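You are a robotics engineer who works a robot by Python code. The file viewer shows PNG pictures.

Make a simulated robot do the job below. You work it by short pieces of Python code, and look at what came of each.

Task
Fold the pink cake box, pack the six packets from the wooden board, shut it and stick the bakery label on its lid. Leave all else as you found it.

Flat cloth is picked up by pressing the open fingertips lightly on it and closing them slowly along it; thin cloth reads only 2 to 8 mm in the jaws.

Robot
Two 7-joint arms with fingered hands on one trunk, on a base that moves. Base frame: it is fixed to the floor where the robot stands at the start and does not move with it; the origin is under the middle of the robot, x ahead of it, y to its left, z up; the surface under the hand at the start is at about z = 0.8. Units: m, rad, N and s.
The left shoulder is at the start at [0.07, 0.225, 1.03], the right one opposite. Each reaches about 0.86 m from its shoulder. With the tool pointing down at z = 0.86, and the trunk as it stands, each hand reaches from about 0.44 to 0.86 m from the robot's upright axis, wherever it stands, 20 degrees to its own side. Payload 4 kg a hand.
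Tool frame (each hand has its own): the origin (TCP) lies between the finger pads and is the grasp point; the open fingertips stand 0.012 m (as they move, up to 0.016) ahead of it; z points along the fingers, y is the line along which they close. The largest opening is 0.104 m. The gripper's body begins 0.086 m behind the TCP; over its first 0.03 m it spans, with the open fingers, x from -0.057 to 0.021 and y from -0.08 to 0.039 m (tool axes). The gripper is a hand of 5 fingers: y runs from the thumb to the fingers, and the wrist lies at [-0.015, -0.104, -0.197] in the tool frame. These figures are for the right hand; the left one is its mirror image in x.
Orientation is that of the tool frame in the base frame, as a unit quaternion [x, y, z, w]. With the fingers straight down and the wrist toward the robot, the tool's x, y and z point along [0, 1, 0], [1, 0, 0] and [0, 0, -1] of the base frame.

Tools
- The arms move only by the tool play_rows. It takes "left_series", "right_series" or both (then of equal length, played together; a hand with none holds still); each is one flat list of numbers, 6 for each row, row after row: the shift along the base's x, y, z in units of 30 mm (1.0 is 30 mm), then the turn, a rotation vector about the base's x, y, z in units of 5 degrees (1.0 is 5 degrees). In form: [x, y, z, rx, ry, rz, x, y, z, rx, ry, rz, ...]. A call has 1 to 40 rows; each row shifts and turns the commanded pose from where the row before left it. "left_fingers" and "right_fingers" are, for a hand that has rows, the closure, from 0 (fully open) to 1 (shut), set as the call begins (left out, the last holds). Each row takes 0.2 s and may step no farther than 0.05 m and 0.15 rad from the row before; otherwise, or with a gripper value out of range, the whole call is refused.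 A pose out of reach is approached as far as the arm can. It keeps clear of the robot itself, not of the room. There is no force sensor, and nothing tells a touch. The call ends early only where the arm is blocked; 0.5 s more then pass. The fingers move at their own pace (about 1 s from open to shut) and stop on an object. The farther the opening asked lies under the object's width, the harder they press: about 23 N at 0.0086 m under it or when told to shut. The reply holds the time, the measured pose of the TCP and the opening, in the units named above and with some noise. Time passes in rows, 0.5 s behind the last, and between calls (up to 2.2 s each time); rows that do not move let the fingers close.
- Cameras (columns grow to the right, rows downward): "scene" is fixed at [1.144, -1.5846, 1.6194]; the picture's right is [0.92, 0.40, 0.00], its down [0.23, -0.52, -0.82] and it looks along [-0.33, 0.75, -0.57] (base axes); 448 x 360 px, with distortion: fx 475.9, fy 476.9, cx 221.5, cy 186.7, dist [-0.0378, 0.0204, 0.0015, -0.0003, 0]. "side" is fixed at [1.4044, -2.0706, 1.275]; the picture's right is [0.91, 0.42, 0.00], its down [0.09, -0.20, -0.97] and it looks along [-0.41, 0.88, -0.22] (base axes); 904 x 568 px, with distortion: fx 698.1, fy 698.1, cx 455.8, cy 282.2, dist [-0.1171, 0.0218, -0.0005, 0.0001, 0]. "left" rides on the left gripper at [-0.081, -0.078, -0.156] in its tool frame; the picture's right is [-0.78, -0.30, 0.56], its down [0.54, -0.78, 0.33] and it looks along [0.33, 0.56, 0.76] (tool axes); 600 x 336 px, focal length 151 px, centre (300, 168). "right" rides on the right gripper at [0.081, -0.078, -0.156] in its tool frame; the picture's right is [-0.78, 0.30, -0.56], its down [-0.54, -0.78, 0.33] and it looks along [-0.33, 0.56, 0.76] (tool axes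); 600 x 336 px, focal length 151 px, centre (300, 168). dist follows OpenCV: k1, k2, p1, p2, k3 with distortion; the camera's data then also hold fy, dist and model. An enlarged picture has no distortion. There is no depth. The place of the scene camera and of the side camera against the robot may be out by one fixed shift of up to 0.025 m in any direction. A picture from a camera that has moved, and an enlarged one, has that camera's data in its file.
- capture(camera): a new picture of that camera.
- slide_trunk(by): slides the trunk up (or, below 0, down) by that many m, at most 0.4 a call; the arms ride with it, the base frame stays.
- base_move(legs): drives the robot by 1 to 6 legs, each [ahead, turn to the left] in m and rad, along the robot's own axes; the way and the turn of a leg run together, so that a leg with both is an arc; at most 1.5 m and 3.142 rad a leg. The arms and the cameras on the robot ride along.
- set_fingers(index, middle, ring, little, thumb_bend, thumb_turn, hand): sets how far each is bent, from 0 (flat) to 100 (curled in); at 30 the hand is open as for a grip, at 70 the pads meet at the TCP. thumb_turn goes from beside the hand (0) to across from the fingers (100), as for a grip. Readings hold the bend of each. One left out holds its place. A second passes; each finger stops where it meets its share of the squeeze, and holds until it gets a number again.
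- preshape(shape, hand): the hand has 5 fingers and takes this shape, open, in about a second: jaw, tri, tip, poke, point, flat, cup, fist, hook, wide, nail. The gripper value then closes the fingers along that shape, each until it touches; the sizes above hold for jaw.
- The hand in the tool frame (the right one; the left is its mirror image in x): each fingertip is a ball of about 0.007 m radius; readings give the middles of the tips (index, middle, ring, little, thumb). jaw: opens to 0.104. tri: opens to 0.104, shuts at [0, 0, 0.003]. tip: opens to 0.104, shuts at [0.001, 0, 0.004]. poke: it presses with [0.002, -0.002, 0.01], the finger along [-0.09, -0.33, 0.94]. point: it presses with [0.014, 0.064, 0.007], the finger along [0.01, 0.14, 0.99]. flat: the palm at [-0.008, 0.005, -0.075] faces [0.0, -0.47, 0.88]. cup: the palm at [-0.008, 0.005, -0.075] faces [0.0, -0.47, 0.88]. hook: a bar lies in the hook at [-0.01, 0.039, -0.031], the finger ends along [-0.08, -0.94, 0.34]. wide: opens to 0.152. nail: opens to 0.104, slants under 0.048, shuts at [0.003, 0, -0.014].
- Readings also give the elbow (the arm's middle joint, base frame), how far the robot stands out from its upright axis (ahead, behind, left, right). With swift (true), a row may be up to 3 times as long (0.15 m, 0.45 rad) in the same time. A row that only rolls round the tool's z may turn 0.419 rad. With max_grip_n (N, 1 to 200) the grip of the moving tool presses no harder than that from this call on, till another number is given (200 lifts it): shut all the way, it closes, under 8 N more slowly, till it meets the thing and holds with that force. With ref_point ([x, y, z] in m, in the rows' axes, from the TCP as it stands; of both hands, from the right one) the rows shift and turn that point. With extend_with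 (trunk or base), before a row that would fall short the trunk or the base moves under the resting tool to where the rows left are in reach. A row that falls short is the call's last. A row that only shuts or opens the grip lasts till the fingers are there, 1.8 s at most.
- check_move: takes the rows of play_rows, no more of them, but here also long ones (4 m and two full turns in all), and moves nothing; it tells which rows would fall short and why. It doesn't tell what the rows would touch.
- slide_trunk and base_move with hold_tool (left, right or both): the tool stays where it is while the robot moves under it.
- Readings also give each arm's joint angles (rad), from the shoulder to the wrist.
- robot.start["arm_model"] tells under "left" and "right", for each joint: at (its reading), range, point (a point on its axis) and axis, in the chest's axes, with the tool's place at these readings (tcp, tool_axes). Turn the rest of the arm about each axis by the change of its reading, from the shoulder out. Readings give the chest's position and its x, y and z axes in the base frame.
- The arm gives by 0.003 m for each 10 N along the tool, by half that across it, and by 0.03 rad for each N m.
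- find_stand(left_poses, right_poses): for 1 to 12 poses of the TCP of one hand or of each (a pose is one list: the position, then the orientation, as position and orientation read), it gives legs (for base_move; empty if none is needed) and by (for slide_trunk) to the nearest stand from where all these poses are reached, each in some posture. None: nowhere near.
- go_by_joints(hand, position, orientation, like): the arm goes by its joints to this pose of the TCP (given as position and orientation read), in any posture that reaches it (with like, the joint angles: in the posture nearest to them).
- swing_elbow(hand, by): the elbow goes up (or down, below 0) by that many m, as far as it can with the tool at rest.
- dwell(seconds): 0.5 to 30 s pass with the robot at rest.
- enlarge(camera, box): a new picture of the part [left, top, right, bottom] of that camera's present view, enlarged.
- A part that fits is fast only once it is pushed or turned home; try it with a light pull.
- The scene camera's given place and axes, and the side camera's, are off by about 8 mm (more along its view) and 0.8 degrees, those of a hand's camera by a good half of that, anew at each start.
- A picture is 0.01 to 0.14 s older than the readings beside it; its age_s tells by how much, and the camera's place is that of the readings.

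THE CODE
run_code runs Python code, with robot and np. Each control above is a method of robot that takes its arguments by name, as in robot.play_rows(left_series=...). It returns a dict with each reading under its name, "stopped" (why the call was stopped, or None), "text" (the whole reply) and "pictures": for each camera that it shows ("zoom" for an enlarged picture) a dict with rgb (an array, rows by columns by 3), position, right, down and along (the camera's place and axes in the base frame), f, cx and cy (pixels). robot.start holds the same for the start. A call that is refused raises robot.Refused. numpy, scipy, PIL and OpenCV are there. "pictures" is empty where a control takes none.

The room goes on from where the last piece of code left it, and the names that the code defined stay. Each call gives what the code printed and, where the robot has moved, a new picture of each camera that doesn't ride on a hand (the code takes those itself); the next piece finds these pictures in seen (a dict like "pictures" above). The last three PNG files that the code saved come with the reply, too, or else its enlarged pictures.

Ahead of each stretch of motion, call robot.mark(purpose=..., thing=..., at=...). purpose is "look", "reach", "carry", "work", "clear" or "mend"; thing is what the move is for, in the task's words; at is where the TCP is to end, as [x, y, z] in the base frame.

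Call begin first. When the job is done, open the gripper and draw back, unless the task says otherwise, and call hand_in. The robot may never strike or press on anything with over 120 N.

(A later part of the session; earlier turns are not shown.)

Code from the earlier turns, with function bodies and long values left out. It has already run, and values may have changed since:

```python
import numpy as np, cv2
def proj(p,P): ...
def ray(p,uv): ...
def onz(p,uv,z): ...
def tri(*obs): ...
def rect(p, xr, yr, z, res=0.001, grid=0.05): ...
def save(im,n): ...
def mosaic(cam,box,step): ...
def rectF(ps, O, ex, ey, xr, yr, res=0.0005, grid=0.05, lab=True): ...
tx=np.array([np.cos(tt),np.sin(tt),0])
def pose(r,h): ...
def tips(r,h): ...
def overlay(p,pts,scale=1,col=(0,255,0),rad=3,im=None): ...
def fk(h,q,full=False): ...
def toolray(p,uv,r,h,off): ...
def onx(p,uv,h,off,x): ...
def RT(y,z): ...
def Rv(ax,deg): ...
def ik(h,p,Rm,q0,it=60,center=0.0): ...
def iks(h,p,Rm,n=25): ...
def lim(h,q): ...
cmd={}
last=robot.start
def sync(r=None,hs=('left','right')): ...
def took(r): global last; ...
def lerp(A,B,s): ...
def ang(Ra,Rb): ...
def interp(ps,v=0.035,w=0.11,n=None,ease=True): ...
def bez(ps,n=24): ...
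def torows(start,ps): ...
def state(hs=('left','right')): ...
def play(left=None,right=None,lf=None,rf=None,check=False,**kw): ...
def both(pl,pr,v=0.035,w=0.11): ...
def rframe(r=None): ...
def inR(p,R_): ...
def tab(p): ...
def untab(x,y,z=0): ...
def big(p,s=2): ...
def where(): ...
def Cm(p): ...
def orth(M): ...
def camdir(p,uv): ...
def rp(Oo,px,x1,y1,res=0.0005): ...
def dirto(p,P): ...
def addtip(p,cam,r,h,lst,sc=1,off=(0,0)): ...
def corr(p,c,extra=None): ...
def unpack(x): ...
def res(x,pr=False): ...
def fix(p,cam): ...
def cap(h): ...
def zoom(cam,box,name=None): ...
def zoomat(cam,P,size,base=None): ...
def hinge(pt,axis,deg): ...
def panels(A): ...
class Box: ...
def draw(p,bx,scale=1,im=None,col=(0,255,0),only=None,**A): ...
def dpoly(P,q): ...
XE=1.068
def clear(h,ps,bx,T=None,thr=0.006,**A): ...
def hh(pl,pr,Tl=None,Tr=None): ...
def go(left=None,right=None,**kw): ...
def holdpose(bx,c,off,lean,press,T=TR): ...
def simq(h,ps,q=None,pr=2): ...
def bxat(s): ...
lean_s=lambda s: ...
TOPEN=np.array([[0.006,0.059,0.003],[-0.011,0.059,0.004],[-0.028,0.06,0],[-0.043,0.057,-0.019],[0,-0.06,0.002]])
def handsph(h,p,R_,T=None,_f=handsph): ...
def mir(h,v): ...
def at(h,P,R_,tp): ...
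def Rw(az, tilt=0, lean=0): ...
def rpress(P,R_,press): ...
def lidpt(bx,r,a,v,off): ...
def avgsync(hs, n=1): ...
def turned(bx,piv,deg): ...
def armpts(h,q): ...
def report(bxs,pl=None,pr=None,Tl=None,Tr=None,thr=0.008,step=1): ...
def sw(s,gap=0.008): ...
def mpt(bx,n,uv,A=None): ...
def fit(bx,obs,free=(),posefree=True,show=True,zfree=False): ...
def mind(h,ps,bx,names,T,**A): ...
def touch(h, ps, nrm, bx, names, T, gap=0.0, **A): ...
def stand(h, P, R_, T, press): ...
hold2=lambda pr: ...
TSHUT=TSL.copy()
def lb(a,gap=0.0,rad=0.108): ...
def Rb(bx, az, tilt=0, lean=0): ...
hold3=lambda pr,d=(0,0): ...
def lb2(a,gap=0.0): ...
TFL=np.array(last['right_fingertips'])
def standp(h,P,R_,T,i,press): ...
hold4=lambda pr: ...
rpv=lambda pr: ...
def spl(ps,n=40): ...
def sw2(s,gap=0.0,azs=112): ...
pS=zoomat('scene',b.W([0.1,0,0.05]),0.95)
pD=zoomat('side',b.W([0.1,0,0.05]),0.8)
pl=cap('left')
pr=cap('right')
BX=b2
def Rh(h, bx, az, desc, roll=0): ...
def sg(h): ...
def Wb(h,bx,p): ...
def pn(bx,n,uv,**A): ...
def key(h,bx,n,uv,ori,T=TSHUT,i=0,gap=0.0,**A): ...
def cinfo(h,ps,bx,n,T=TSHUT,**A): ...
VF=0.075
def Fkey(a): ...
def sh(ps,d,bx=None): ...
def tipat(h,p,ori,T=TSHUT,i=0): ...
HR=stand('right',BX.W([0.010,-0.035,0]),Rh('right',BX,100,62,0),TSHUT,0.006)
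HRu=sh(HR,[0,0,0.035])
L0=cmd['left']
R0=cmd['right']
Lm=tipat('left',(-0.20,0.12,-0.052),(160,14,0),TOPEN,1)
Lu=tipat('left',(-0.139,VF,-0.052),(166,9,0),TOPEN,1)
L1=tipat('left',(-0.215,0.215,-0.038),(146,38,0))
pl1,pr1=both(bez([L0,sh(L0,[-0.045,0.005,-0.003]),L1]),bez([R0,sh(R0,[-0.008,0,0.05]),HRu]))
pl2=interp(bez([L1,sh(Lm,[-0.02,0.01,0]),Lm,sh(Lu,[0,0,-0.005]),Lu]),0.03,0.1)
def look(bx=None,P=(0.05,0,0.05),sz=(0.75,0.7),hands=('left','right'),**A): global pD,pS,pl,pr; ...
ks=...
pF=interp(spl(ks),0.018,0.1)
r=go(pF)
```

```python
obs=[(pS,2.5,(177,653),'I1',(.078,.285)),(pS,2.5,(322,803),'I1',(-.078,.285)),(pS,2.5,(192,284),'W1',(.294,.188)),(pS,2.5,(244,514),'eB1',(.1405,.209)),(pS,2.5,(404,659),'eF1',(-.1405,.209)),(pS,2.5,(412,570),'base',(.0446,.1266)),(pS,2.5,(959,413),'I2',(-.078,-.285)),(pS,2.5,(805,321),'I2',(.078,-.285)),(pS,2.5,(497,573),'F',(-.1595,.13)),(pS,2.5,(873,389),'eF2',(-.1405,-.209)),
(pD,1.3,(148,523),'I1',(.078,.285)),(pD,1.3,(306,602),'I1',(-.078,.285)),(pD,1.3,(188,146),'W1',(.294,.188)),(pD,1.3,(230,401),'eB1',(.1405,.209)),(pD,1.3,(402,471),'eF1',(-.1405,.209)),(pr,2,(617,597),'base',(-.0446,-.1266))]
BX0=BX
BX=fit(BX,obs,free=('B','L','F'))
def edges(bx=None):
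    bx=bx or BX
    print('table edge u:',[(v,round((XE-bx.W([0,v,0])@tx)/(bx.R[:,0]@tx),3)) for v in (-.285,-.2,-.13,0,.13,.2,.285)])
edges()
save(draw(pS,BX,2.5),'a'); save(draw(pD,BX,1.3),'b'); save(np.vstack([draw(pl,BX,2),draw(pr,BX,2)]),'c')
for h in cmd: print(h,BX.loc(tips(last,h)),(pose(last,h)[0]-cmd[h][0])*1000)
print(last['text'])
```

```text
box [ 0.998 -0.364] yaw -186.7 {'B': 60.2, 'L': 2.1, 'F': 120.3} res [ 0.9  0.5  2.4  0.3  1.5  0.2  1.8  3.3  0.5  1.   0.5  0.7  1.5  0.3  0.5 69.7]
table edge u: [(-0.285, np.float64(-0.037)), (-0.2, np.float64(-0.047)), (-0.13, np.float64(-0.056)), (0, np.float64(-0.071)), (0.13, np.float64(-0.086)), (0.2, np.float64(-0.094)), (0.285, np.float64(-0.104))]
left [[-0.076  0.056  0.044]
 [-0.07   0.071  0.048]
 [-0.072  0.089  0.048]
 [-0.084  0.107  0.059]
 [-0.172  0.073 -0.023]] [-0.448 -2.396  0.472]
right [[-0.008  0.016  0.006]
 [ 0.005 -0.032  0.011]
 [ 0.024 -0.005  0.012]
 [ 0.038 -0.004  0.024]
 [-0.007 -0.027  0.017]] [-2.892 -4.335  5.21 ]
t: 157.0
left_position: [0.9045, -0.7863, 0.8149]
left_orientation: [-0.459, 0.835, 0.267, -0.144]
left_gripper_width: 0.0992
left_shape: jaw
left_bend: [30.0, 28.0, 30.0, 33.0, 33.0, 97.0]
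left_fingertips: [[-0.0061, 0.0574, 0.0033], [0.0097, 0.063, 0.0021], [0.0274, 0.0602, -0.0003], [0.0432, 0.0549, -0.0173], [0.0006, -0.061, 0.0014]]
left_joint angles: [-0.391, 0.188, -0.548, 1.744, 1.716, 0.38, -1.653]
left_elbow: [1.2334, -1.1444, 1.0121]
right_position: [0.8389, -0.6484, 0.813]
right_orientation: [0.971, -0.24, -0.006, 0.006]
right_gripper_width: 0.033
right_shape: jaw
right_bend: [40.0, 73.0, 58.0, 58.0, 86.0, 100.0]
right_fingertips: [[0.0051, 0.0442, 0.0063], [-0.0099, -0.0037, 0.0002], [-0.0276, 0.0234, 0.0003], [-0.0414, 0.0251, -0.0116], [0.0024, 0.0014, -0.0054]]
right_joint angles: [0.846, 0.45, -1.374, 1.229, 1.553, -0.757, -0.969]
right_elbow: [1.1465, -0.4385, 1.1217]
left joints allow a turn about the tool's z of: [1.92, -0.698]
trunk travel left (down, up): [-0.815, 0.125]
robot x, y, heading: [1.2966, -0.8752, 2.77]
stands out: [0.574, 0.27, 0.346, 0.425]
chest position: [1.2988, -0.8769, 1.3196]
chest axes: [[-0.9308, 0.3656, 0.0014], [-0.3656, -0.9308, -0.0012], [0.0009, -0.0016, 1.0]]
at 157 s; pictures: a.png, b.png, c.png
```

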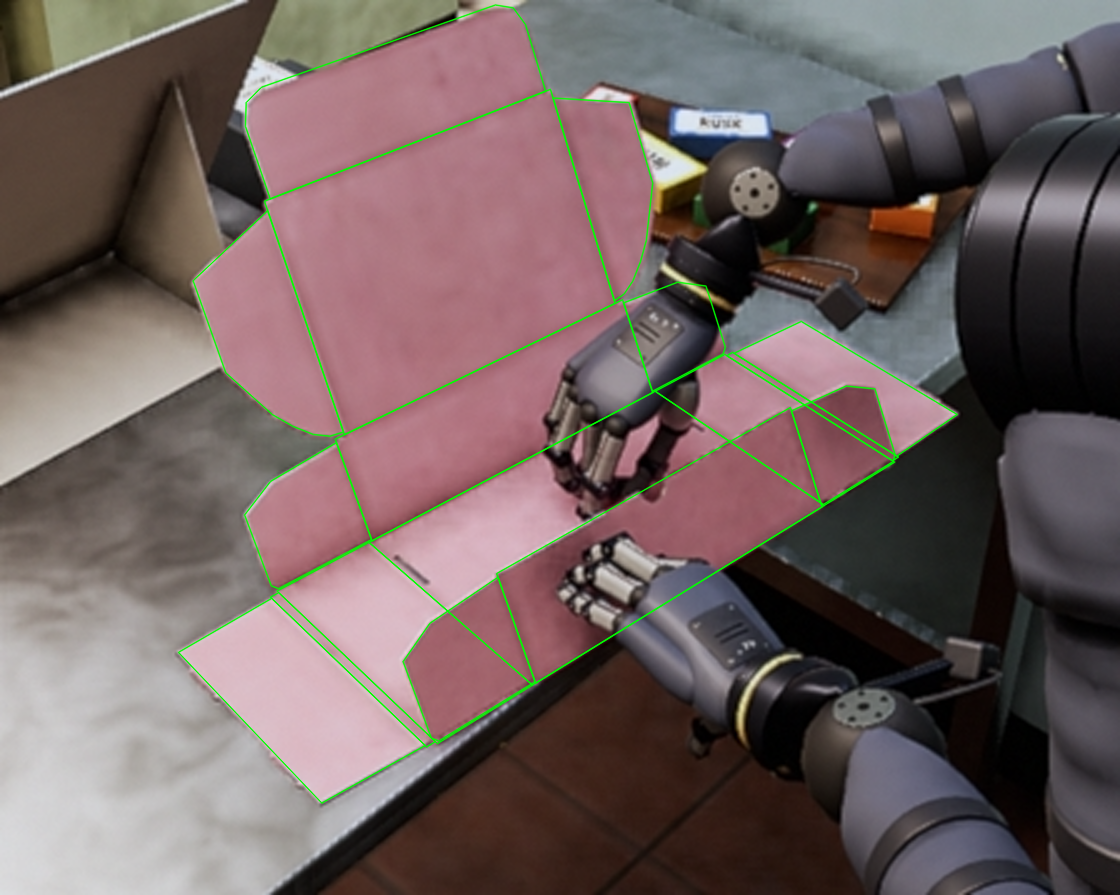

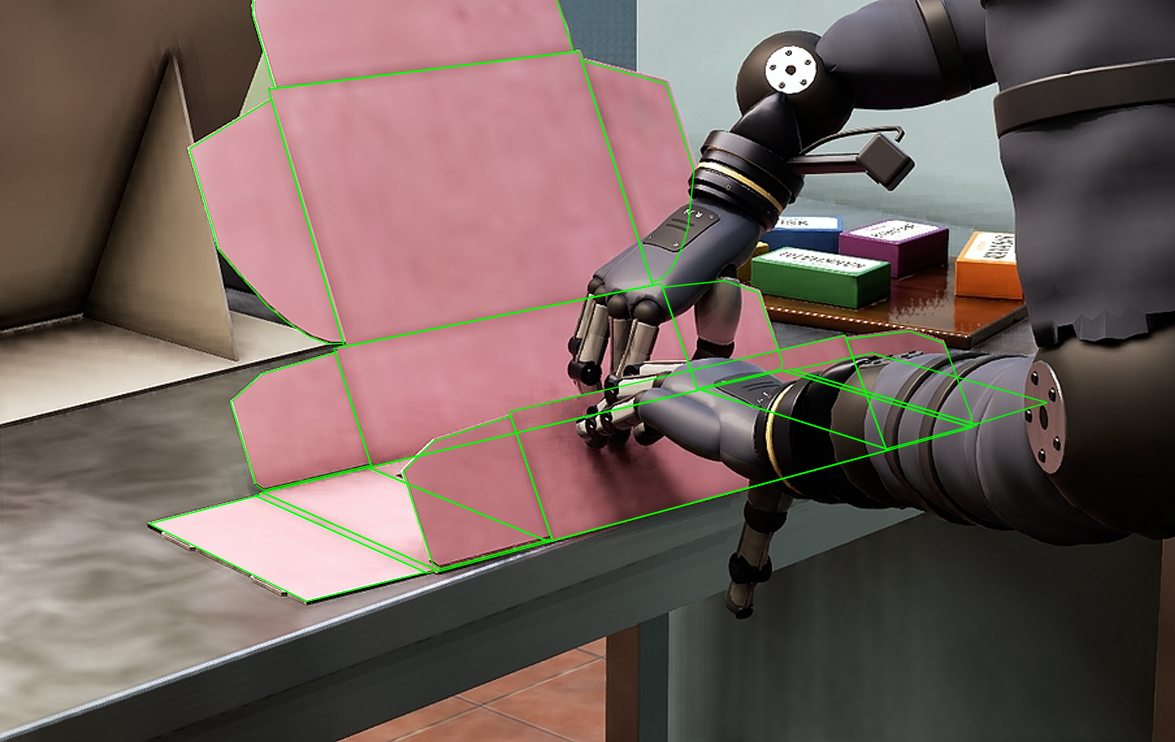

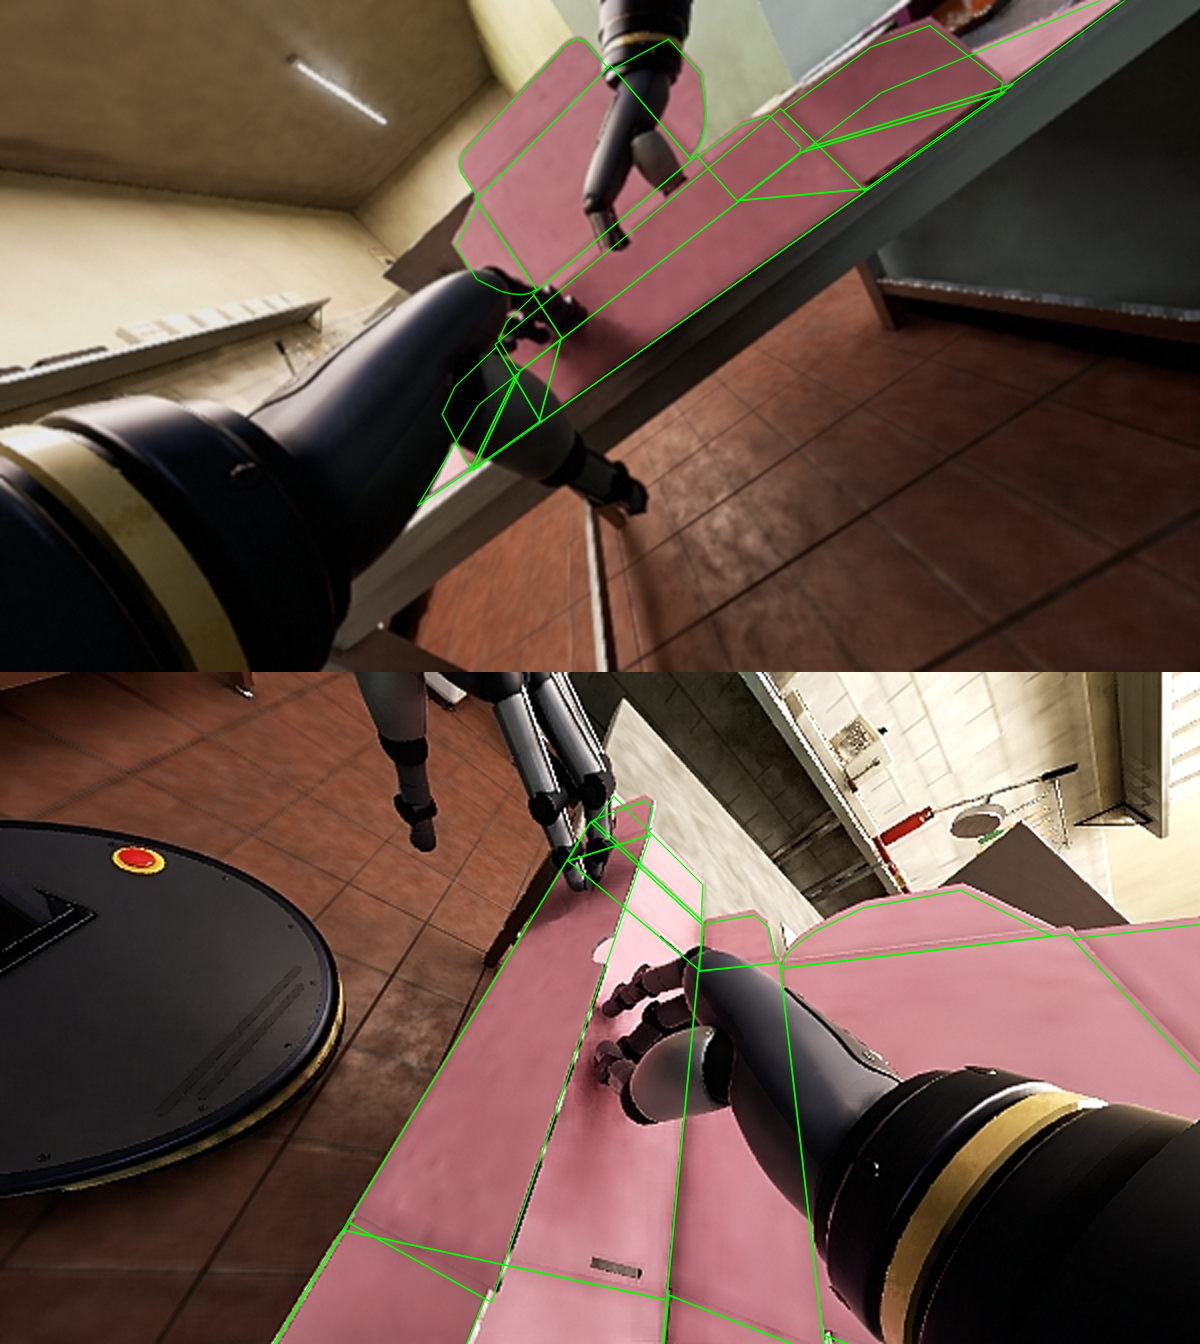

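```python
ori0=(165+8.3,28,0)
def Fkey2(a,r,ori): return key('left',BX,'F',(-0.085-r,0.071),ori,T=TOPEN,i=1,F=a)
k0=Fkey2(120.3,0.049,ori0); print('model vs cmd',(BX.loc(k0[0])-BX.loc(cmd['left'][0]))*1000)
ks=[cmd['left'],Fkey2(131,0.052,(173,31,0)),Fkey2(144,0.056,(173,34,0))]
pF=[cmd['left']]+interp(spl(ks),0.008,0.1)
pR=[sh(cmd['right'],[0,0,-0.004])]
for k in ks: print(BX.loc(k[0]+k[1]@mir('left',TOPEN[1])),hh(k,pR[0],TOPEN,None))
robot.mark(purpose='work',thing='fold the front wall of the cake box',at=pF[-1][0].tolist())
r=go(pF,pR)
BX.A['F']=143
look()
for h in cmd: print(h,BX.loc(tips(last,h)),last[h+'_bend'])
```

```text
model vs cmd [3.958 0.952 3.56 ]
[-0.071  0.07   0.043] (61, 'f0tip', 'f0')
[-0.057  0.071  0.044] (51, 'f0tip', 'f0')
[-0.044  0.071  0.039] (42, 'f0tip', 'f0')
6 rows: every row is in reach
left fingertips at the last pose, as now bent (base frame): [[0.842, -0.742, 0.839], [0.832, -0.756, 0.838], [0.823, -0.77, 0.842], [0.826, -0.79, 0.855], [0.926, -0.804, 0.783]]
right fingertips at the last pose, as now bent (base frame): [[0.828, -0.68, 0.797], [0.835, -0.635, 0.802], [0.808, -0.646, 0.802], [0.794, -0.642, 0.814], [0.842, -0.649, 0.807]]
left pos [ 0.885 -0.775  0.816] err mm [ 2.5 -0.1 -0.3] rot [0.7 0.7 0.2] w 0.1033 q [-0.26  0.26 -0.64  1.77  2.2   0.52 -2.01] elb [ 1.186 -1.148  1.008]
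right pos [ 0.838 -0.648  0.813] err mm [-3.9 -4.2  9. ] rot [-0.7  1.  -0.3] w 0.0107 q [ 0.84  0.45 -1.37  1.22  1.56 -0.75 -0.98] elb [ 1.143 -0.439  1.121]
left [[-0.051  0.054  0.04 ]
 [-0.048  0.071  0.04 ]
 [-0.046  0.087  0.044]
 [-0.057  0.104  0.056]
 [-0.154  0.072 -0.016]] [30.0, 30.0, 30.0, 32.0, 30.0, 97.0]
right [[-0.008 -0.     0.009]
 [ 0.006 -0.032  0.012]
 [ 0.024 -0.021  0.012]
 [ 0.039 -0.019  0.023]
 [-0.006 -0.014  0.02 ]] [55.0, 74.0, 69.0, 70.0, 78.0, 100.0]
at 159 s; pictures: scene, side, a.png, b.png, c.png
```

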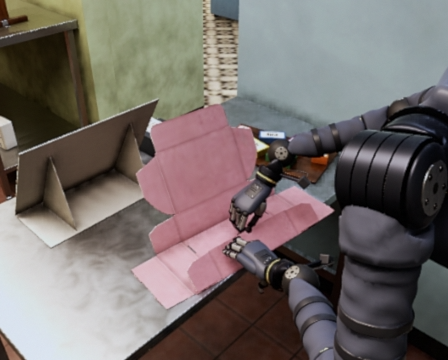

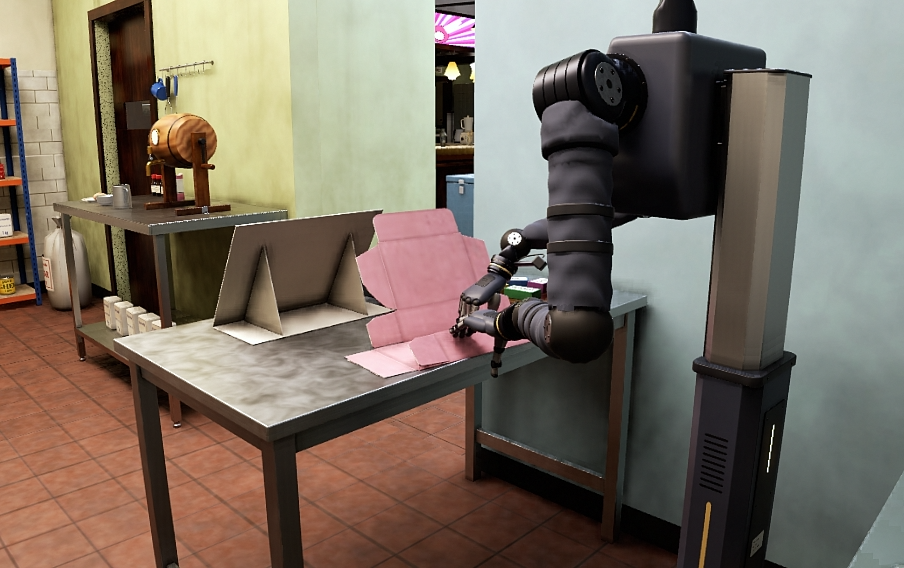

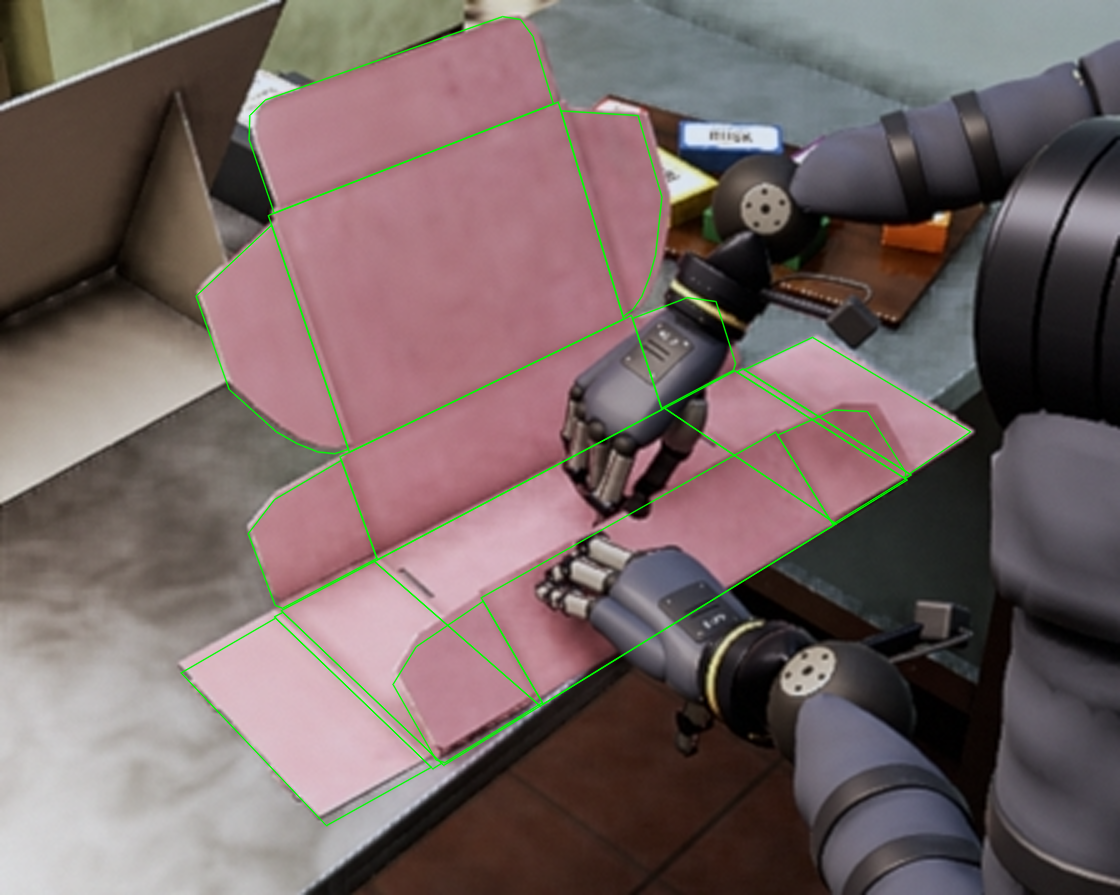

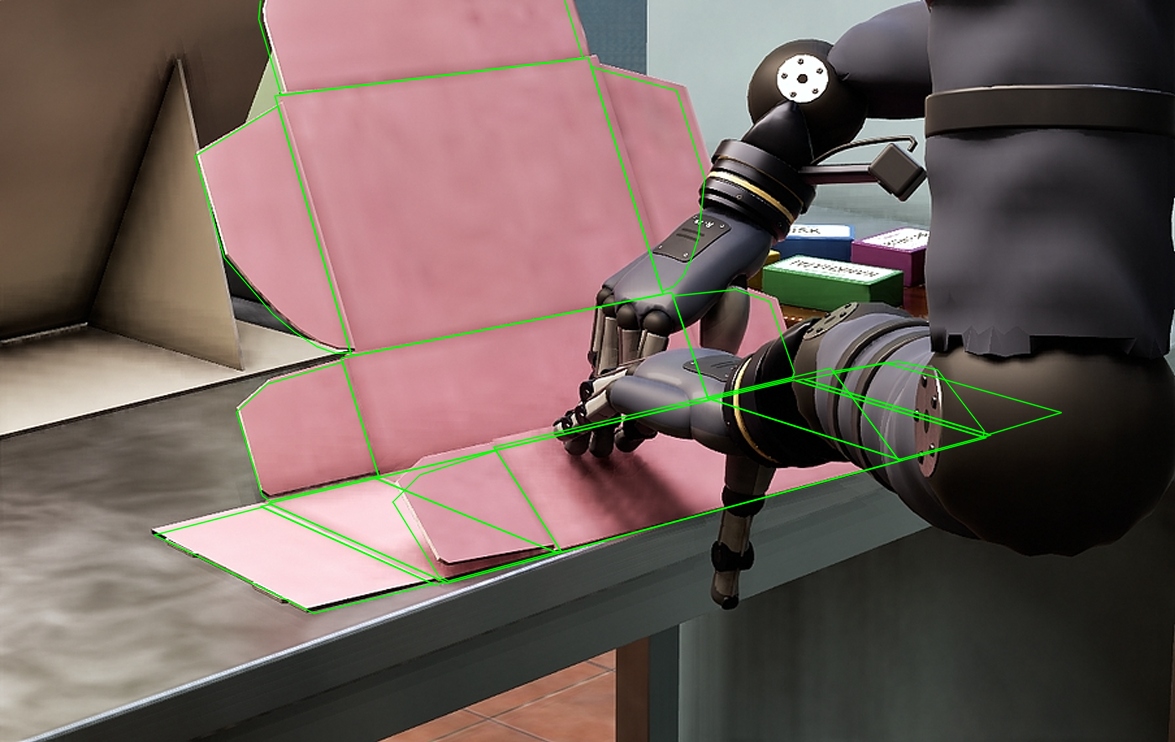

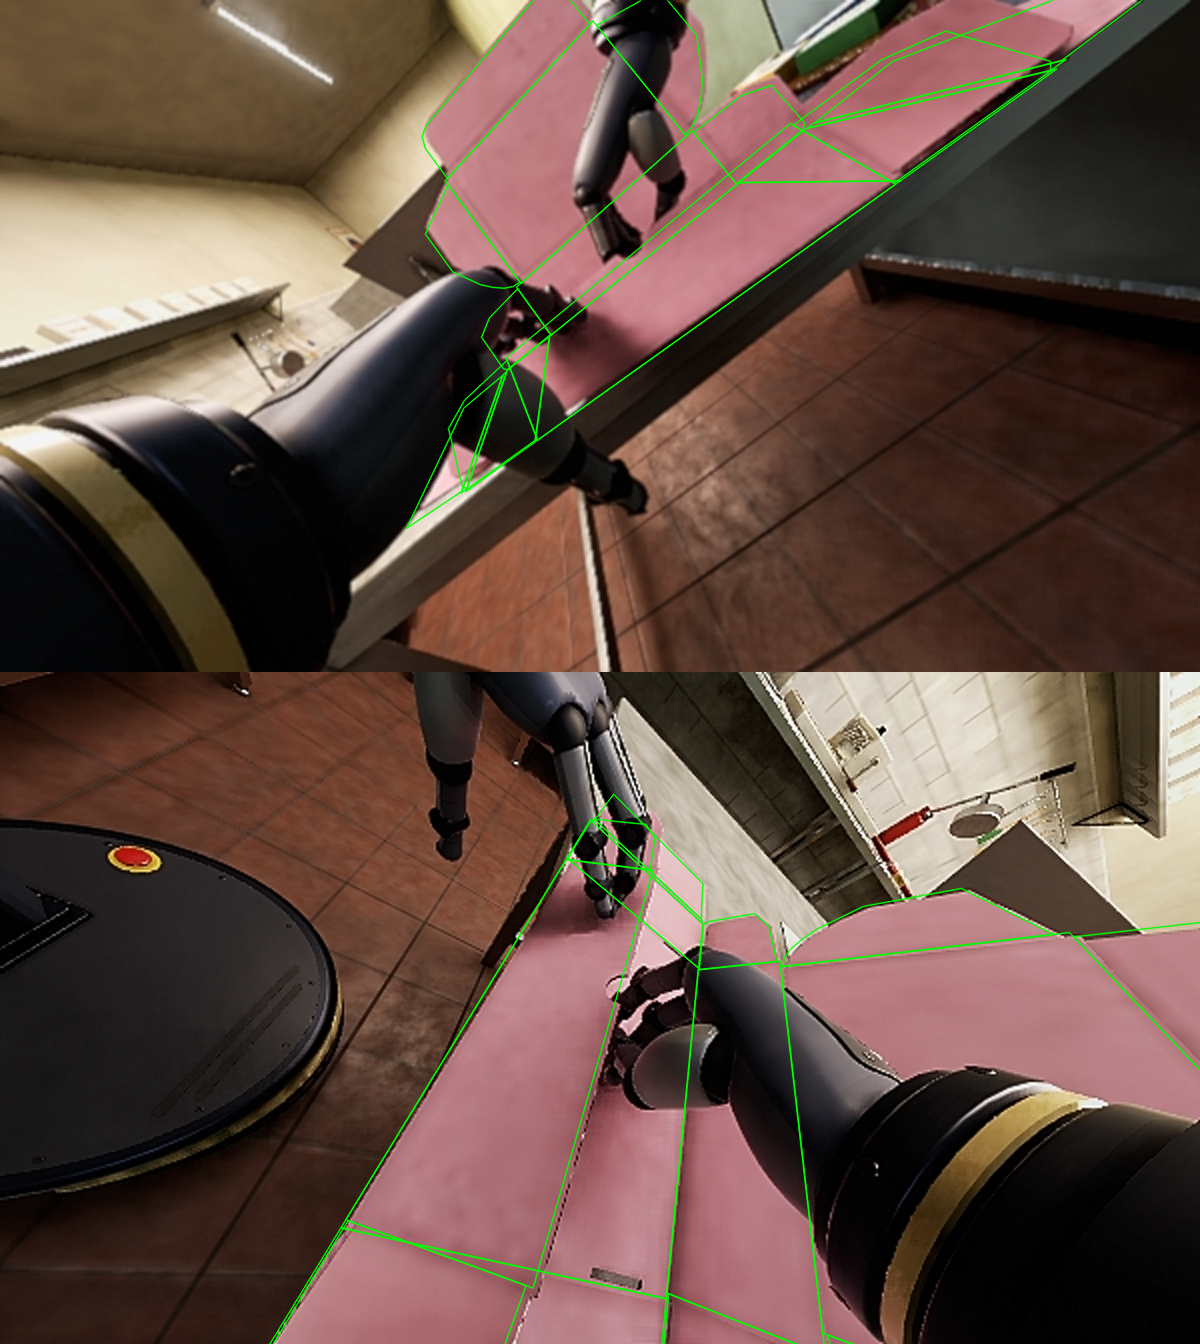

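```python
obs=[(pS,2.5,(178,663),'I1',(.078,.285)),(pS,2.5,(323,818),'I1',(-.078,.285)),(pS,2.5,(199,293),'W1',(.294,.188)),(pS,2.5,(249,525),'eB1',(.1405,.209)),(pS,2.5,(417,583),'base',(.0446,.1266)),(pS,2.5,(974,431),'I2',(-.078,-.285)),(pS,2.5,(818,337),'I2',(.078,-.285)),(pS,2.5,(481,594),'F',(-.1595,.13)),
(pD,1.3,(152,529),'I1',(.078,.285)),(pD,1.3,(310,608),'I1',(-.078,.285)),(pD,1.3,(197,151),'W1',(.294,.188)),(pD,1.3,(237,407),'eB1',(.1405,.209)),(pD,1.3,(495,442),'F',(-.1595,.13)),(pr,2,(617,607),'base',(.0446,-.1266))]
BX=fit(BX,obs,free=('B','L','F')); edges()
def boxat(x,y,yaw,A): return Box(untab(x,y),yaw-19.2,A)
BT=boxat(1.023,-0.372,-180,{'F':70,'B':60,'L':1}); edges(BT)
def pinchF(h,bx,v,F,r=0.024,tilt=None):
    P,_=pn(bx,'F',(-0.085-r,sg(h)*v),F=F); return (P,Rh(h,bx,180,62.2-(90-F+6 if tilt is None else tilt),0))
sfx={'left':'1','right':'2'}
def eFkey(h,bx,e,F):
    ori=(np.interp(e,[0,90,150],[150,112,85]),np.interp(e,[0,90,150],[35,38,42]),0); d=np.interp(e,[0,60,150],[0.048,0.056,0.06])
    n='eF'+sfx[h]; A={n:e,'F':F}; return key(h,bx,n,(-0.085-0.03,0.13+d),ori,**A),n,A
def eBkey(h,bx,e,B):
    ori=(np.interp(e,[0,90,150],[80,108,152]),np.interp(e,[0,90,150],[32,40,48]),np.interp(e,[0,90,150],[22,5,0])); d=np.interp(e,[0,60,150],[0.056,0.06,0.064])
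    n='eB'+sfx[h]; A={n:e,'B':B}; return key(h,bx,n,(0.085+np.interp(e,[0,90],[0.04,0.028]),0.13+d),ori,**A),n,A
PL_=pinchF('left',BT,0.04,70)
for fn,W_ in ((eFkey,[75,82,85,80,70,66,62]),(eBkey,[60,70,72,66,58,55,52])):
    ks=[]
    for e,w in zip((0,30,60,90,115,135,150),W_):
        k,n,A=fn('right',BT,e,w); ks.append(k)
        if fn is eBkey: A={**A,'eF2':70}
        print(e,BT.loc(k[0]),cinfo('right',k,BT,n,**A),{a:b for a,b in clear('right',k,BT,TSHUT,0.015,**A).items() if not a.startswith(n)},hh(PL_,k,TSHUT,TSHUT))
    simq('right',ks,pr=3)
```

```text
box [ 0.996 -0.361] yaw -187.5 {'B': 60.7, 'L': 1.9, 'F': 141.2} res [1.6 1.  2.2 0.9 0.7 0.8 1.2 1.7 1.2 0.8 1.3 0.7 1.  1.8]
table edge u: [(-0.285, np.float64(-0.035)), (-0.2, np.float64(-0.047)), (-0.13, np.float64(-0.056)), (0, np.float64(-0.073)), (0.13, np.float64(-0.09)), (0.2, np.float64(-0.099)), (0.285, np.float64(-0.11))]
table edge u: [(-0.285, np.float64(-0.045)), (-0.2, np.float64(-0.045)), (-0.13, np.float64(-0.045)), (0, np.float64(-0.045)), (0.13, np.float64(-0.045)), (0.2, np.float64(-0.045)), (0.285, np.float64(-0.045))]
0 [-0.133 -0.187  0.021] f2 at [-0.143 -0.204] off-normal 19 {} (106, 'cam', 'cam')
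30 [-0.085 -0.197  0.033] f1 at [-0.145 -0.199] off-normal 22 {} (140, 'cam', 'cam')
60 [-0.045 -0.182  0.036] f1 at [-0.138 -0.208] off-normal 0 {} (162, 'cam', 'cam')
90 [-0.028 -0.147  0.042] f1 at [-0.136 -0.209] off-normal 22 {} (164, 'f0', 'f0tip')
115 [-0.036 -0.118  0.051] f0tip at [-0.115 -0.188] off-normal 0 {} (135, 'f0', 'f1')
135 [-0.046 -0.098  0.05 ] f0tip at [-0.115 -0.189] off-normal 0 {} (108, 'f0', 'f1')
150 [-0.059 -0.086  0.047] f0tip at [-0.115 -0.19 ] off-normal 0 {} (88, 'f0', 'f1')
0 [-0.44  0.78 -0.41  1.89  0.5  -0.03 -0.03] 0.0 0.63 elb [-0.016 -0.451  1.094] wr [ 0.222 -0.312  0.95 ] 0.409
3 [ 0.93  0.91 -1.75  1.47 -0.1   0.44  0.99] 0.0 0.82 elb [ 0.243 -0.473  1.186] wr [ 0.427 -0.329  0.981] 0.502
6 [ 0.89  0.74 -1.55  1.38 -0.78  0.8   1.39] 0.0 1.02 elb [ 0.27  -0.431  1.156] wr [ 0.475 -0.26   0.998] 0.519
0 [ 0.126 -0.191  0.027] f0 at [ 0.146 -0.19 ] off-normal 0 {'W2:palm': 14, 'W2:f0': 13, 'W2:f1': 12, 'table:f2tip': 14} (286, 'f0tip', 'f0tip')
30 [ 0.086 -0.192  0.041] f0 at [ 0.143 -0.193] off-normal 0 {'W2:f1': 9} (261, 'f0tip', 'f0tip')
60 [ 0.057 -0.175  0.047] f0 at [ 0.139 -0.196] off-normal 0 {} (230, 'f0', 'f0tip')
90 [ 0.046 -0.151  0.053] f1 at [ 0.153 -0.183] off-normal 10 {} (203, 'f0', 'f0tip')
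115 [ 0.052 -0.12   0.059] f1 at [ 0.145 -0.185] off-normal 0 {} (153, 'cam', 'cam')
135 [ 0.061 -0.099  0.055] f0tip at [ 0.113 -0.193] off-normal 0 {} (124, 'cam', 'cam')
150 [ 0.072 -0.087  0.05 ] f0tip at [ 0.113 -0.194] off-normal 0 {} (94, 'palm', 'cam')
0 [ 0.93  0.35 -0.96  0.35  2.14 -1.53 -1.72] 0.103 0.32 elb [ 0.329 -0.323  1.139] wr [ 0.603 -0.357  0.996] 0.637
3 [ 0.45  0.5  -0.49  1.15  1.67 -1.08 -1.38] 0.0 0.9 elb [ 0.214 -0.374  1.062] wr [ 0.514 -0.328  0.997] 0.559
6 [ 0.3   0.38 -0.61  1.55  0.45 -0.7   0.03] 0.0 0.78 elb [ 0.178 -0.337  1.028] wr [ 0.448 -0.182  1.017] 0.486
at 159 s; pictures: none, as the robot has not moved
```

```python
import copy,contextlib
@contextlib.contextmanager
def assume(dx=0,dy=0,dz=0,dh=0):
    global last
    old=last; last=dict(old); o,Q=rframe(old)
    last['chest position']=np.array(old['chest position'])+Q@[dx,dy,dz]; last['chest axes']=(Rv([0,0,1],dh)@np.array(old['chest axes']).T).T
    try: yield
    finally: last=old
def eBkey(h,bx,e,B):
    ori=(np.interp(e,[0,90,150],[86,112,152]),np.interp(e,[0,90,150],[30,40,48]),np.interp(e,[0,90,150],[20,5,0])); d=np.interp(e,[0,60,150],[0.058,0.06,0.064])
    n='eB'+sfx[h]; A={n:e,'B':B}; return key(h,bx,n,(0.085+np.interp(e,[0,90],[0.038,0.028]),0.13+d),ori,**A),n,A
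def Skey(h,bx,a,ori,u=-0.066,rho=0.058):
    n='S'+sfx[h]; A={n:a}; return key(h,bx,n,(u,0.1325+rho),ori,**A),n,A
for dx,dz in ((0.11,0),(0.11,-0.06)):
  with assume(dx,0,dz):
    print('--',dx,dz)
    simq('right',[eFkey('right',BT,e,75)[0] for e in (0,45,90,150)]+[eBkey('right',BT,e,60)[0] for e in (0,45,90,150)],pr=1)
    simq('left',[PL_],pr=1)
    simq('left',[eFkey('left',BT,e,75)[0] for e in (0,90,150)]+[eBkey('left',BT,e,60)[0] for e in (0,90,150)],pr=1)
for ori in [(180,25,90),(190,25,100),(180,25,120),(170,25,120),(160,25,130),(150,25,130),(170,20,150),(150,25,150),(140,25,150)]:
    k,n,A=Skey('right',BT,0,ori); print(ori,BT.loc(k[0]),cinfo('right',k,BT,n,**A),clear('right',k,BT,TSHUT,0.012,**A,eF2=70,eB2=70))
    with assume(0.11): simq('right',[k,k,k],pr=9)
```

```text
-- 0.11 0
0 [-0.83  0.72 -0.25  1.99  0.25  0.13  0.05] 0.0 0.32 elb [-0.103 -0.439  1.136] wr [ 0.112 -0.312  0.95 ] 0.382
1 [-0.21  1.16 -0.81  1.91  0.33  0.2   0.27] 0.0 0.6 elb [ 0.053 -0.522  1.175] wr [ 0.22  -0.358  0.971] 0.402
2 [ 0.64  1.12 -1.58  1.82 -0.15  0.27  0.85] 0.0 0.7 elb [ 0.167 -0.512  1.188] wr [ 0.313 -0.328  0.985] 0.426
3 [ 0.96  0.89 -1.86  1.72 -0.65  0.49  1.27] 0.0 0.71 elb [ 0.25  -0.468  1.186] wr [ 0.375 -0.26   0.992] 0.448
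4 [ 0.88  0.36 -1.45  0.2  -0.44  1.54  1.2 ] 0.0 0.16 elb [ 0.316 -0.322  1.121] wr [ 0.553 -0.392  0.933] 0.641
5 [ 0.72  0.87 -1.35  1.21 -0.51  0.88  1.36] 0.0 1.13 elb [ 0.225 -0.463  1.151] wr [ 0.465 -0.381  0.972] 0.549
6 [ 0.69  0.99 -1.42  1.64 -0.66  0.38  1.52] 0.0 0.88 elb [ 0.197 -0.491  1.17 ] wr [ 0.397 -0.323  1.001] 0.467
7 [ 0.82  0.81 -1.72  1.91 -0.2  -0.72  1.43] 0.0 0.6 elb [ 0.246 -0.449  1.152] wr [ 0.33  -0.184  1.015] 0.402
0 [-0.53  0.17 -0.83  1.87  1.75  0.9  -1.72] 0.0 0.57 elb [-0.083  0.267  1.029] wr [0.109 0.034 0.956] 0.412
0 [-0.93  0.21  0.    2.03  1.7  -0.34 -1.73] 0.0 0.22 elb [-0.177  0.294  1.11 ] wr [0.089 0.27  0.95 ] 0.372
1 [-0.28  0.69 -0.34  1.9   1.54 -0.69 -1.27] 0.0 0.62 elb [0.017 0.43  1.065] wr [0.288 0.302 0.985] 0.406
2 [ 0.07  0.65 -0.65  1.78  1.53 -1.   -1.34] 0.0 0.73 elb [0.106 0.415 1.051] wr [0.355 0.239 0.992] 0.434
3 [ 0.55  0.42 -0.43  0.69  1.83 -1.47 -1.64] 0.0 0.54 elb [0.245 0.352 1.069] wr [0.522 0.384 0.933] 0.616
4 [-0.    0.65 -0.4   1.73  1.5  -0.79 -1.07] 0.0 0.78 elb [0.088 0.418 1.051] wr [0.372 0.304 1.001] 0.446
5 [-0.16  0.24 -0.41  1.93  0.14 -0.8   0.02] 0.0 0.58 elb [0.038 0.295 0.998] wr [0.317 0.159 1.015] 0.397
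-- 0.11 -0.06
0 [-0.97  0.75 -0.11  2.21 -0.01  0.02  0.34] 0.0 0.18 elb [-0.119 -0.448  1.106] wr [ 0.112 -0.312  0.95 ] 0.324
1 [-0.42  1.26 -0.54  2.11  0.18  0.11  0.48] 0.0 0.41 elb [ 0.041 -0.536  1.151] wr [ 0.22  -0.358  0.971] 0.351
2 [ 0.78  1.23 -1.64  2.   -0.35  0.22  1.13] 0.0 0.52 elb [ 0.16  -0.529  1.167] wr [ 0.313 -0.328  0.985] 0.38
3 [ 1.05  0.98 -1.83  1.89 -0.81  0.51  1.51] 0.0 0.62 elb [ 0.241 -0.488  1.156] wr [ 0.375 -0.26   0.992] 0.407
4 [ 0.93  0.66 -1.44  0.79 -0.45  1.3   1.4 ] 0.0 0.71 elb [ 0.29  -0.411  1.097] wr [ 0.553 -0.392  0.933] 0.607
5 [ 0.81  0.98 -1.36  1.41 -0.55  0.83  1.5 ] 0.0 1.1 elb [ 0.217 -0.489  1.124] wr [ 0.465 -0.381  0.972] 0.513
6 [ 0.85  1.1  -1.5   1.8  -0.78  0.35  1.75] 0.0 0.71 elb [ 0.197 -0.509  1.149] wr [ 0.397 -0.323  1.001] 0.428
7 [ 1.12  0.84 -1.94  2.08 -0.1  -0.81  1.52] 0.0 0.43 elb [ 0.278 -0.458  1.152] wr [ 0.33  -0.184  1.015] 0.359
0 [-0.5   0.23 -0.93  2.07  1.87  1.04 -1.9 ] 0.0 0.44 elb [-0.076  0.283  0.969] wr [0.109 0.034 0.956] 0.361
0 [-0.85  0.91 -0.46  2.25  1.76  0.39 -1.42] 0.0 0.26 elb [-0.076  0.481  1.108] wr [0.089 0.27  0.95 ] 0.313
1 [ 0.47  1.2  -1.33  2.08  2.05 -0.11 -1.31] 0.0 0.43 elb [0.136 0.526 1.139] wr [0.288 0.302 0.985] 0.358
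2 [ 0.57  0.95 -1.26  1.96  1.8  -0.62 -1.21] 0.0 0.56 elb [0.187 0.482 1.088] wr [0.355 0.239 0.992] 0.391
3 [ 0.57  0.63 -0.71  1.01  2.12 -1.32 -1.47] 0.0 0.69 elb [0.23  0.409 1.036] wr [0.522 0.384 0.933] 0.58
4 [ 0.22  0.95 -0.73  1.9   1.61 -0.55 -0.85] 0.0 0.61 elb [0.129 0.486 1.065] wr [0.372 0.304 1.001] 0.405
5 [ 0.01  0.47 -0.6   2.1   0.1  -0.96  0.36] 0.0 0.41 elb [0.089 0.363 0.959] wr [0.317 0.159 1.015] 0.353
(180, 25, 90) [-0.074 -0.19  -0.022] f0 at [-0.079 -0.206] off-normal 1 {'S2:thtip': 8, 'S2:th': 5, 'S2:f0': 0, 'S2:f0tip': 4, 'P2:th': 10, 'P2:f0': -3, 'P2:f0tip': 6, 'I2:f0': -2, 'I2:f0tip': 10}
0 [-0.66 -0.36  0.32  1.66  2.12 -0.32 -0.86] 0.0 0.04 elb [-0.107 -0.115  1.062] wr [ 0.11  -0.211  0.861] 0.461
2 [-0.65 -0.38  0.35  1.66  2.05 -0.35 -0.81] 0.002 0.02 elb [-0.103 -0.109  1.062] wr [ 0.11  -0.212  0.86 ] 0.461
(190, 25, 100) [-0.073 -0.187 -0.019] f0 at [-0.083 -0.204] off-normal 0 {'S2:thtip': 6, 'S2:th': 4, 'S2:f0': 0, 'S2:f0tip': 2, 'P2:f0': 0, 'P2:f0tip': 6, 'I2:f0': 3, 'I2:f0tip': 10}
0 [-0.66 -0.38  0.32  1.67  2.51 -0.24 -1.09] 0.055 0.02 elb [-0.105 -0.108  1.064] wr [ 0.111 -0.201  0.862] 0.46
2 [-0.66 -0.38  0.32  1.67  2.5  -0.24 -1.09] 0.056 0.02 elb [-0.105 -0.108  1.064] wr [ 0.111 -0.202  0.862] 0.46
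(180, 25, 120) [-0.073 -0.186 -0.013] f0tip at [-0.074 -0.198] off-normal 0 {'S2:thtip': 0, 'S2:th': 1, 'S2:f0': 0, 'S2:f0tip': 0, 'P2:thtip': 11, 'P2:th': 10, 'P2:f0': 0, 'P2:f0tip': 3, 'I2:f0': 3, 'I2:f0tip': 8}
0 [ 0.54  0.65 -2.2   1.71 -0.72 -1.61 -1.86] 0.0 0.36 elb [ 0.199 -0.412  1.079] wr [ 0.111 -0.199  0.871] 0.451
2 [ 0.05  0.76 -1.51  1.71 -1.03 -1.29 -2.13] 0.0 0.71 elb [ 0.083 -0.439  1.067] wr [ 0.111 -0.199  0.871] 0.451
(170, 25, 120) [-0.074 -0.188 -0.013] f0tip at [-0.073 -0.199] off-normal 0 {'S2:thtip': 0, 'S2:th': 0, 'S2:f0': 0, 'S2:f0tip': 0, 'P2:thtip': 9, 'P2:th': 7, 'P2:f0': 0, 'P2:f0tip': 2, 'I2:f0': 1, 'I2:f0tip': 7}
0 [-0.72 -0.    0.04  1.71  2.28 -0.12 -0.28] 0.0 0.4 elb [-0.134 -0.224  1.059] wr [ 0.113 -0.237  0.871] 0.451
2 [-0.71 -0.12  0.15  1.71  1.84 -0.23  0.06] 0.0 0.28 elb [-0.13  -0.189  1.058] wr [ 0.113 -0.237  0.871] 0.451
(160, 25, 130) [-0.074 -0.188 -0.013] th at [-0.085 -0.198] off-normal 49 {'S2:thtip': 1, 'S2:th': 0, 'S2:f0': 3, 'S2:f0tip': 2, 'P2:thtip': 7, 'P2:th': 4, 'P2:f0': 3, 'P2:f0tip': 4, 'I2:th': 9, 'I2:f0': 4, 'I2:f0tip': 8}
0 [-0.7   0.25 -0.1   1.7   2.32 -0.1  -0.02] 0.0 0.45 elb [-0.122 -0.304  1.062] wr [ 0.122 -0.27   0.872] 0.452
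2 [-0.71  0.11  0.04  1.7   1.78 -0.24  0.4 ] 0.0 0.45 elb [-0.128 -0.26   1.057] wr [ 0.122 -0.27   0.872] 0.452
(150, 25, 130) [-0.075 -0.19  -0.014] th at [-0.085 -0.203] off-normal 35 {'S2:thtip': 2, 'S2:th': 0, 'S2:f0': 5, 'S2:f0tip': 3, 'P2:thtip': 6, 'P2:th': 2, 'P2:f0': 5, 'P2:f0tip': 5, 'I2:thtip': 11, 'I2:th': 6, 'I2:f0': 5, 'I2:f0tip': 8}
0 [-0.65  0.42 -0.17  1.67  2.31 -0.17  0.06] 0.0 0.5 elb [-0.098 -0.357  1.067] wr [ 0.137 -0.304  0.871] 0.46
2 [-0.67  0.22  0.03  1.67  1.78 -0.36  0.42] 0.0 0.48 elb [-0.114 -0.299  1.054] wr [ 0.137 -0.304  0.871] 0.46
(170, 20, 150) [-0.073 -0.185 -0.011] thtip at [-0.083 -0.188] off-normal 0 {'S2:thtip': 0, 'S2:f1tip': 10, 'S2:th': 2, 'S2:f0': 7, 'S2:f0tip': 1, 'P2:thtip': 12, 'P2:th': 10, 'P2:f0': 8, 'P2:f0tip': 7, 'I2:f0': 10, 'I2:f0tip': 12}
0 [ 0.42  0.75 -2.05  1.66 -1.01 -1.35 -1.4 ] 0.0 0.51 elb [ 0.165 -0.437  1.084] wr [ 0.108 -0.23   0.86 ] 0.461
2 [-0.01  0.81 -1.44  1.66 -1.24 -1.06 -1.55] 0.0 0.85 elb [ 0.07  -0.449  1.077] wr [ 0.108 -0.23   0.86 ] 0.461
(150, 25, 150) [-0.075 -0.188 -0.013] th at [-0.085 -0.2  ] off-normal 43 {'S2:thtip': 1, 'S2:th': 0, 'S2:f0': 8, 'S2:f0tip': 4, 'P2:thtip': 7, 'P2:th': 3, 'P2:f0': 8, 'P2:f0tip': 7, 'I2:th': 8, 'I2:f0': 9, 'I2:f0tip': 11}
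0 [ 0.39  0.95 -1.91  1.69 -1.28 -0.89 -1.43] 0.0 0.66 elb [ 0.143 -0.483  1.126] wr [ 0.136 -0.299  0.876] 0.454
2 [ 0.06  0.97 -1.45  1.69 -1.4  -0.69 -1.5 ] 0.0 0.82 elb [ 0.084 -0.487  1.118] wr [ 0.137 -0.299  0.876] 0.454
(140, 25, 150) [-0.075 -0.189 -0.014] th at [-0.085 -0.205] off-normal 28 {'S2:thtip': 3, 'S2:th': 0, 'S2:f0': 10, 'S2:f0tip': 5, 'P2:thtip': 6, 'P2:th': 1, 'P2:f0': 10, 'P2:f0tip': 8, 'I2:thtip': 11, 'I2:th': 5, 'I2:f0': 10, 'I2:f0tip': 11}
0 [ 0.35  1.01 -1.79  1.65 -1.53 -0.68 -1.31] 0.0 0.78 elb [ 0.132 -0.494  1.138] wr [ 0.156 -0.33   0.875] 0.465
2 [ 0.1   1.02 -1.45  1.65 -1.66 -0.54 -1.3 ] 0.0 0.87 elb [ 0.092 -0.495  1.13 ] wr [ 0.156 -0.33   0.875] 0.465
at 159 s; pictures: none, as the robot has not moved
```

```python
o,Q=rframe(); SHR=o+Q@[0.07+0.12,-0.225,1.32]
res=[]
for az in (88,94,100,106,112):
  for de in (25,32,39,46):
    for ro in (-10,0,10,20):
      for d in (0.058,0.066):
        k=key('right',BT,'eB2',(0.085+0.03,0.13+d),(az,de,ro),eB2=0,B=60); c=clear('right',k,BT,TSHUT,0.05,eB2=0,B=60)
        w=min([v for a,v in c.items() if a.startswith('W2')]+[50]); t=min([v for a,v in c.items() if a.startswith('table')]+[50])
        res.append((round(np.linalg.norm(k[0]+k[1]@[-0.015,-0.104,-0.197]-SHR),3),az,de,ro,d,w,t,cinfo('right',k,BT,'eB2',eB2=0,B=60),BT.loc(k[0]).round(3)))
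for x in sorted(res,key=lambda x:x[0]):
    if x[5]>=8 and x[6]>=6 and x[0]<0.625 and int(x[7].split()[-1])<30: print(x)
```

```text
(np.float64(0.541), 112, 46, 20, 0.066, 17, 6, 'f0 at [ 0.146 -0.197] off-normal 4', array([ 0.122, -0.204,  0.018]))
(np.float64(0.545), 112, 46, 10, 0.058, 9, 6, 'f0 at [ 0.152 -0.186] off-normal 23', array([ 0.129, -0.195,  0.015]))
(np.float64(0.554), 106, 46, 20, 0.066, 16, 6, 'f0 at [ 0.147 -0.197] off-normal 3', array([ 0.122, -0.204,  0.018]))
(np.float64(0.558), 106, 46, 10, 0.058, 8, 6, 'f0 at [ 0.152 -0.185] off-normal 22', array([ 0.13 , -0.195,  0.015]))
(np.float64(0.558), 112, 39, 10, 0.066, 24, 7, 'f0 at [ 0.145 -0.199] off-normal 0', array([ 0.126, -0.204,  0.016]))
(np.float64(0.567), 100, 46, 20, 0.066, 14, 6, 'f0 at [ 0.147 -0.196] off-normal 1', array([ 0.123, -0.203,  0.018]))
(np.float64(0.572), 106, 39, 10, 0.066, 22, 7, 'f0 at [ 0.145 -0.199] off-normal 0', array([ 0.127, -0.203,  0.016]))
(np.float64(0.575), 112, 32, 10, 0.066, 33, 6, 'f0 at [ 0.143 -0.203] off-normal 0', array([ 0.127, -0.204,  0.014]))
(np.float64(0.58), 94, 46, 20, 0.066, 12, 6, 'f0 at [ 0.147 -0.195] off-normal 0', array([ 0.124, -0.202,  0.018]))
(np.float64(0.586), 100, 39, 10, 0.066, 19, 7, 'f0 at [ 0.145 -0.199] off-normal 0', array([ 0.127, -0.202,  0.016]))
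(np.float64(0.589), 106, 32, 10, 0.066, 30, 6, 'f0 at [ 0.144 -0.203] off-normal 3', array([ 0.127, -0.203,  0.015]))
(np.float64(0.593), 88, 46, 20, 0.066, 11, 6, 'f0 at [ 0.147 -0.195] off-normal 0', array([ 0.124, -0.202,  0.018]))
(np.float64(0.6), 94, 39, 10, 0.066, 17, 7, 'f0 at [ 0.145 -0.199] off-normal 0', array([ 0.128, -0.202,  0.016]))
(np.float64(0.604), 100, 32, 10, 0.066, 28, 7, 'f0 at [ 0.144 -0.203] off-normal 4', array([ 0.128, -0.203,  0.015]))
(np.float64(0.608), 106, 25, 10, 0.066, 38, 6, 'f0 at [ 0.142 -0.207] off-normal 4', array([ 0.128, -0.203,  0.014]))
(np.float64(0.613), 88, 39, 10, 0.066, 14, 7, 'f0 at [ 0.145 -0.198] off-normal 0', array([ 0.128, -0.201,  0.016]))
(np.float64(0.618), 94, 32, 10, 0.066, 25, 7, 'f0 at [ 0.144 -0.202] off-normal 5', array([ 0.128, -0.202,  0.015]))
(np.float64(0.622), 100, 25, 10, 0.066, 35, 6, 'f0 at [ 0.142 -0.206] off-normal 7', array([ 0.128, -0.203,  0.014]))
at 159 s; pictures: none, as the robot has not moved
```

```python
ks=[cmd['left'],Fkey2(120,0.055,(174,33,0)),Fkey2(95,0.057,(175,33,0)),Fkey2(72,0.06,(176,33,0)),sh(Fkey2(58,0.07,(177,33,0)),[0,0,0.008])]
pF=interp(spl(ks),0.02,0.1)
robot.mark(purpose='clear',thing='let the front wall of the cake box spring back',at=pF[-1][0].tolist())
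r=go(pF)
if r and not r['stopped']:
    robot.mark(purpose='reach',thing='come nearer to the cake box',at=cmd['left'][0].tolist())
    r=took(robot.base_move(legs=[[0.10,0.0]],hold_tool='both')); state(); print(where(),last['chest position'])
BX.A['F']=70
look()
for h in cmd: print(h,BX.loc(tips(last,h)),last[h+'_bend'])
```

```text
6 rows: every row is in reach
left fingertips at the last pose, as now bent (base frame): [[0.916, -0.777, 0.861], [0.907, -0.791, 0.86], [0.899, -0.807, 0.864], [0.903, -0.826, 0.878], [1.003, -0.834, 0.804]]
left pos [ 0.961 -0.808  0.835] err mm [ 2.1 -0.9 -3.6] rot [0.3 0.2 0. ] w 0.1039 q [-0.52  0.25 -0.62  1.94  1.93  0.56 -1.9 ] elb [ 1.26  -1.18   1.034]
left pos [ 0.96  -0.809  0.836] err mm [ 1.7 -1.4 -2.2] rot [ 0.2  0.2 -0.1] w 0.1039 q [-0.75  0.32 -0.7   1.98  1.52  0.62 -1.55] elb [ 1.215 -1.18   1.077]
right pos [ 0.838 -0.649  0.812] err mm [-4.3 -5.3  8.2] rot [-0.9  1.  -0.3] w 0.0103 q [ 0.75  0.62 -1.46  1.62  1.25 -0.64 -0.61] elb [ 1.105 -0.37   1.115]
(array([ 1.416, -0.396]), np.float64(177.78692593834126)) [1.207, -0.8398, 1.3206]
left [[-0.136  0.054  0.06 ]
 [-0.134  0.072  0.06 ]
 [-0.133  0.088  0.064]
 [-0.145  0.105  0.077]
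 [-0.237  0.067  0.004]] [30.0, 30.0, 30.0, 32.0, 30.0, 97.0]
right [[-0.01   0.001  0.009]
 [ 0.004 -0.028  0.011]
 [ 0.022 -0.017  0.011]
 [ 0.036 -0.015  0.024]
 [-0.008 -0.01   0.019]] [57.0, 74.0, 70.0, 70.0, 78.0, 100.0]
at 164 s; pictures: scene, side, a.png, b.png, c.png
```

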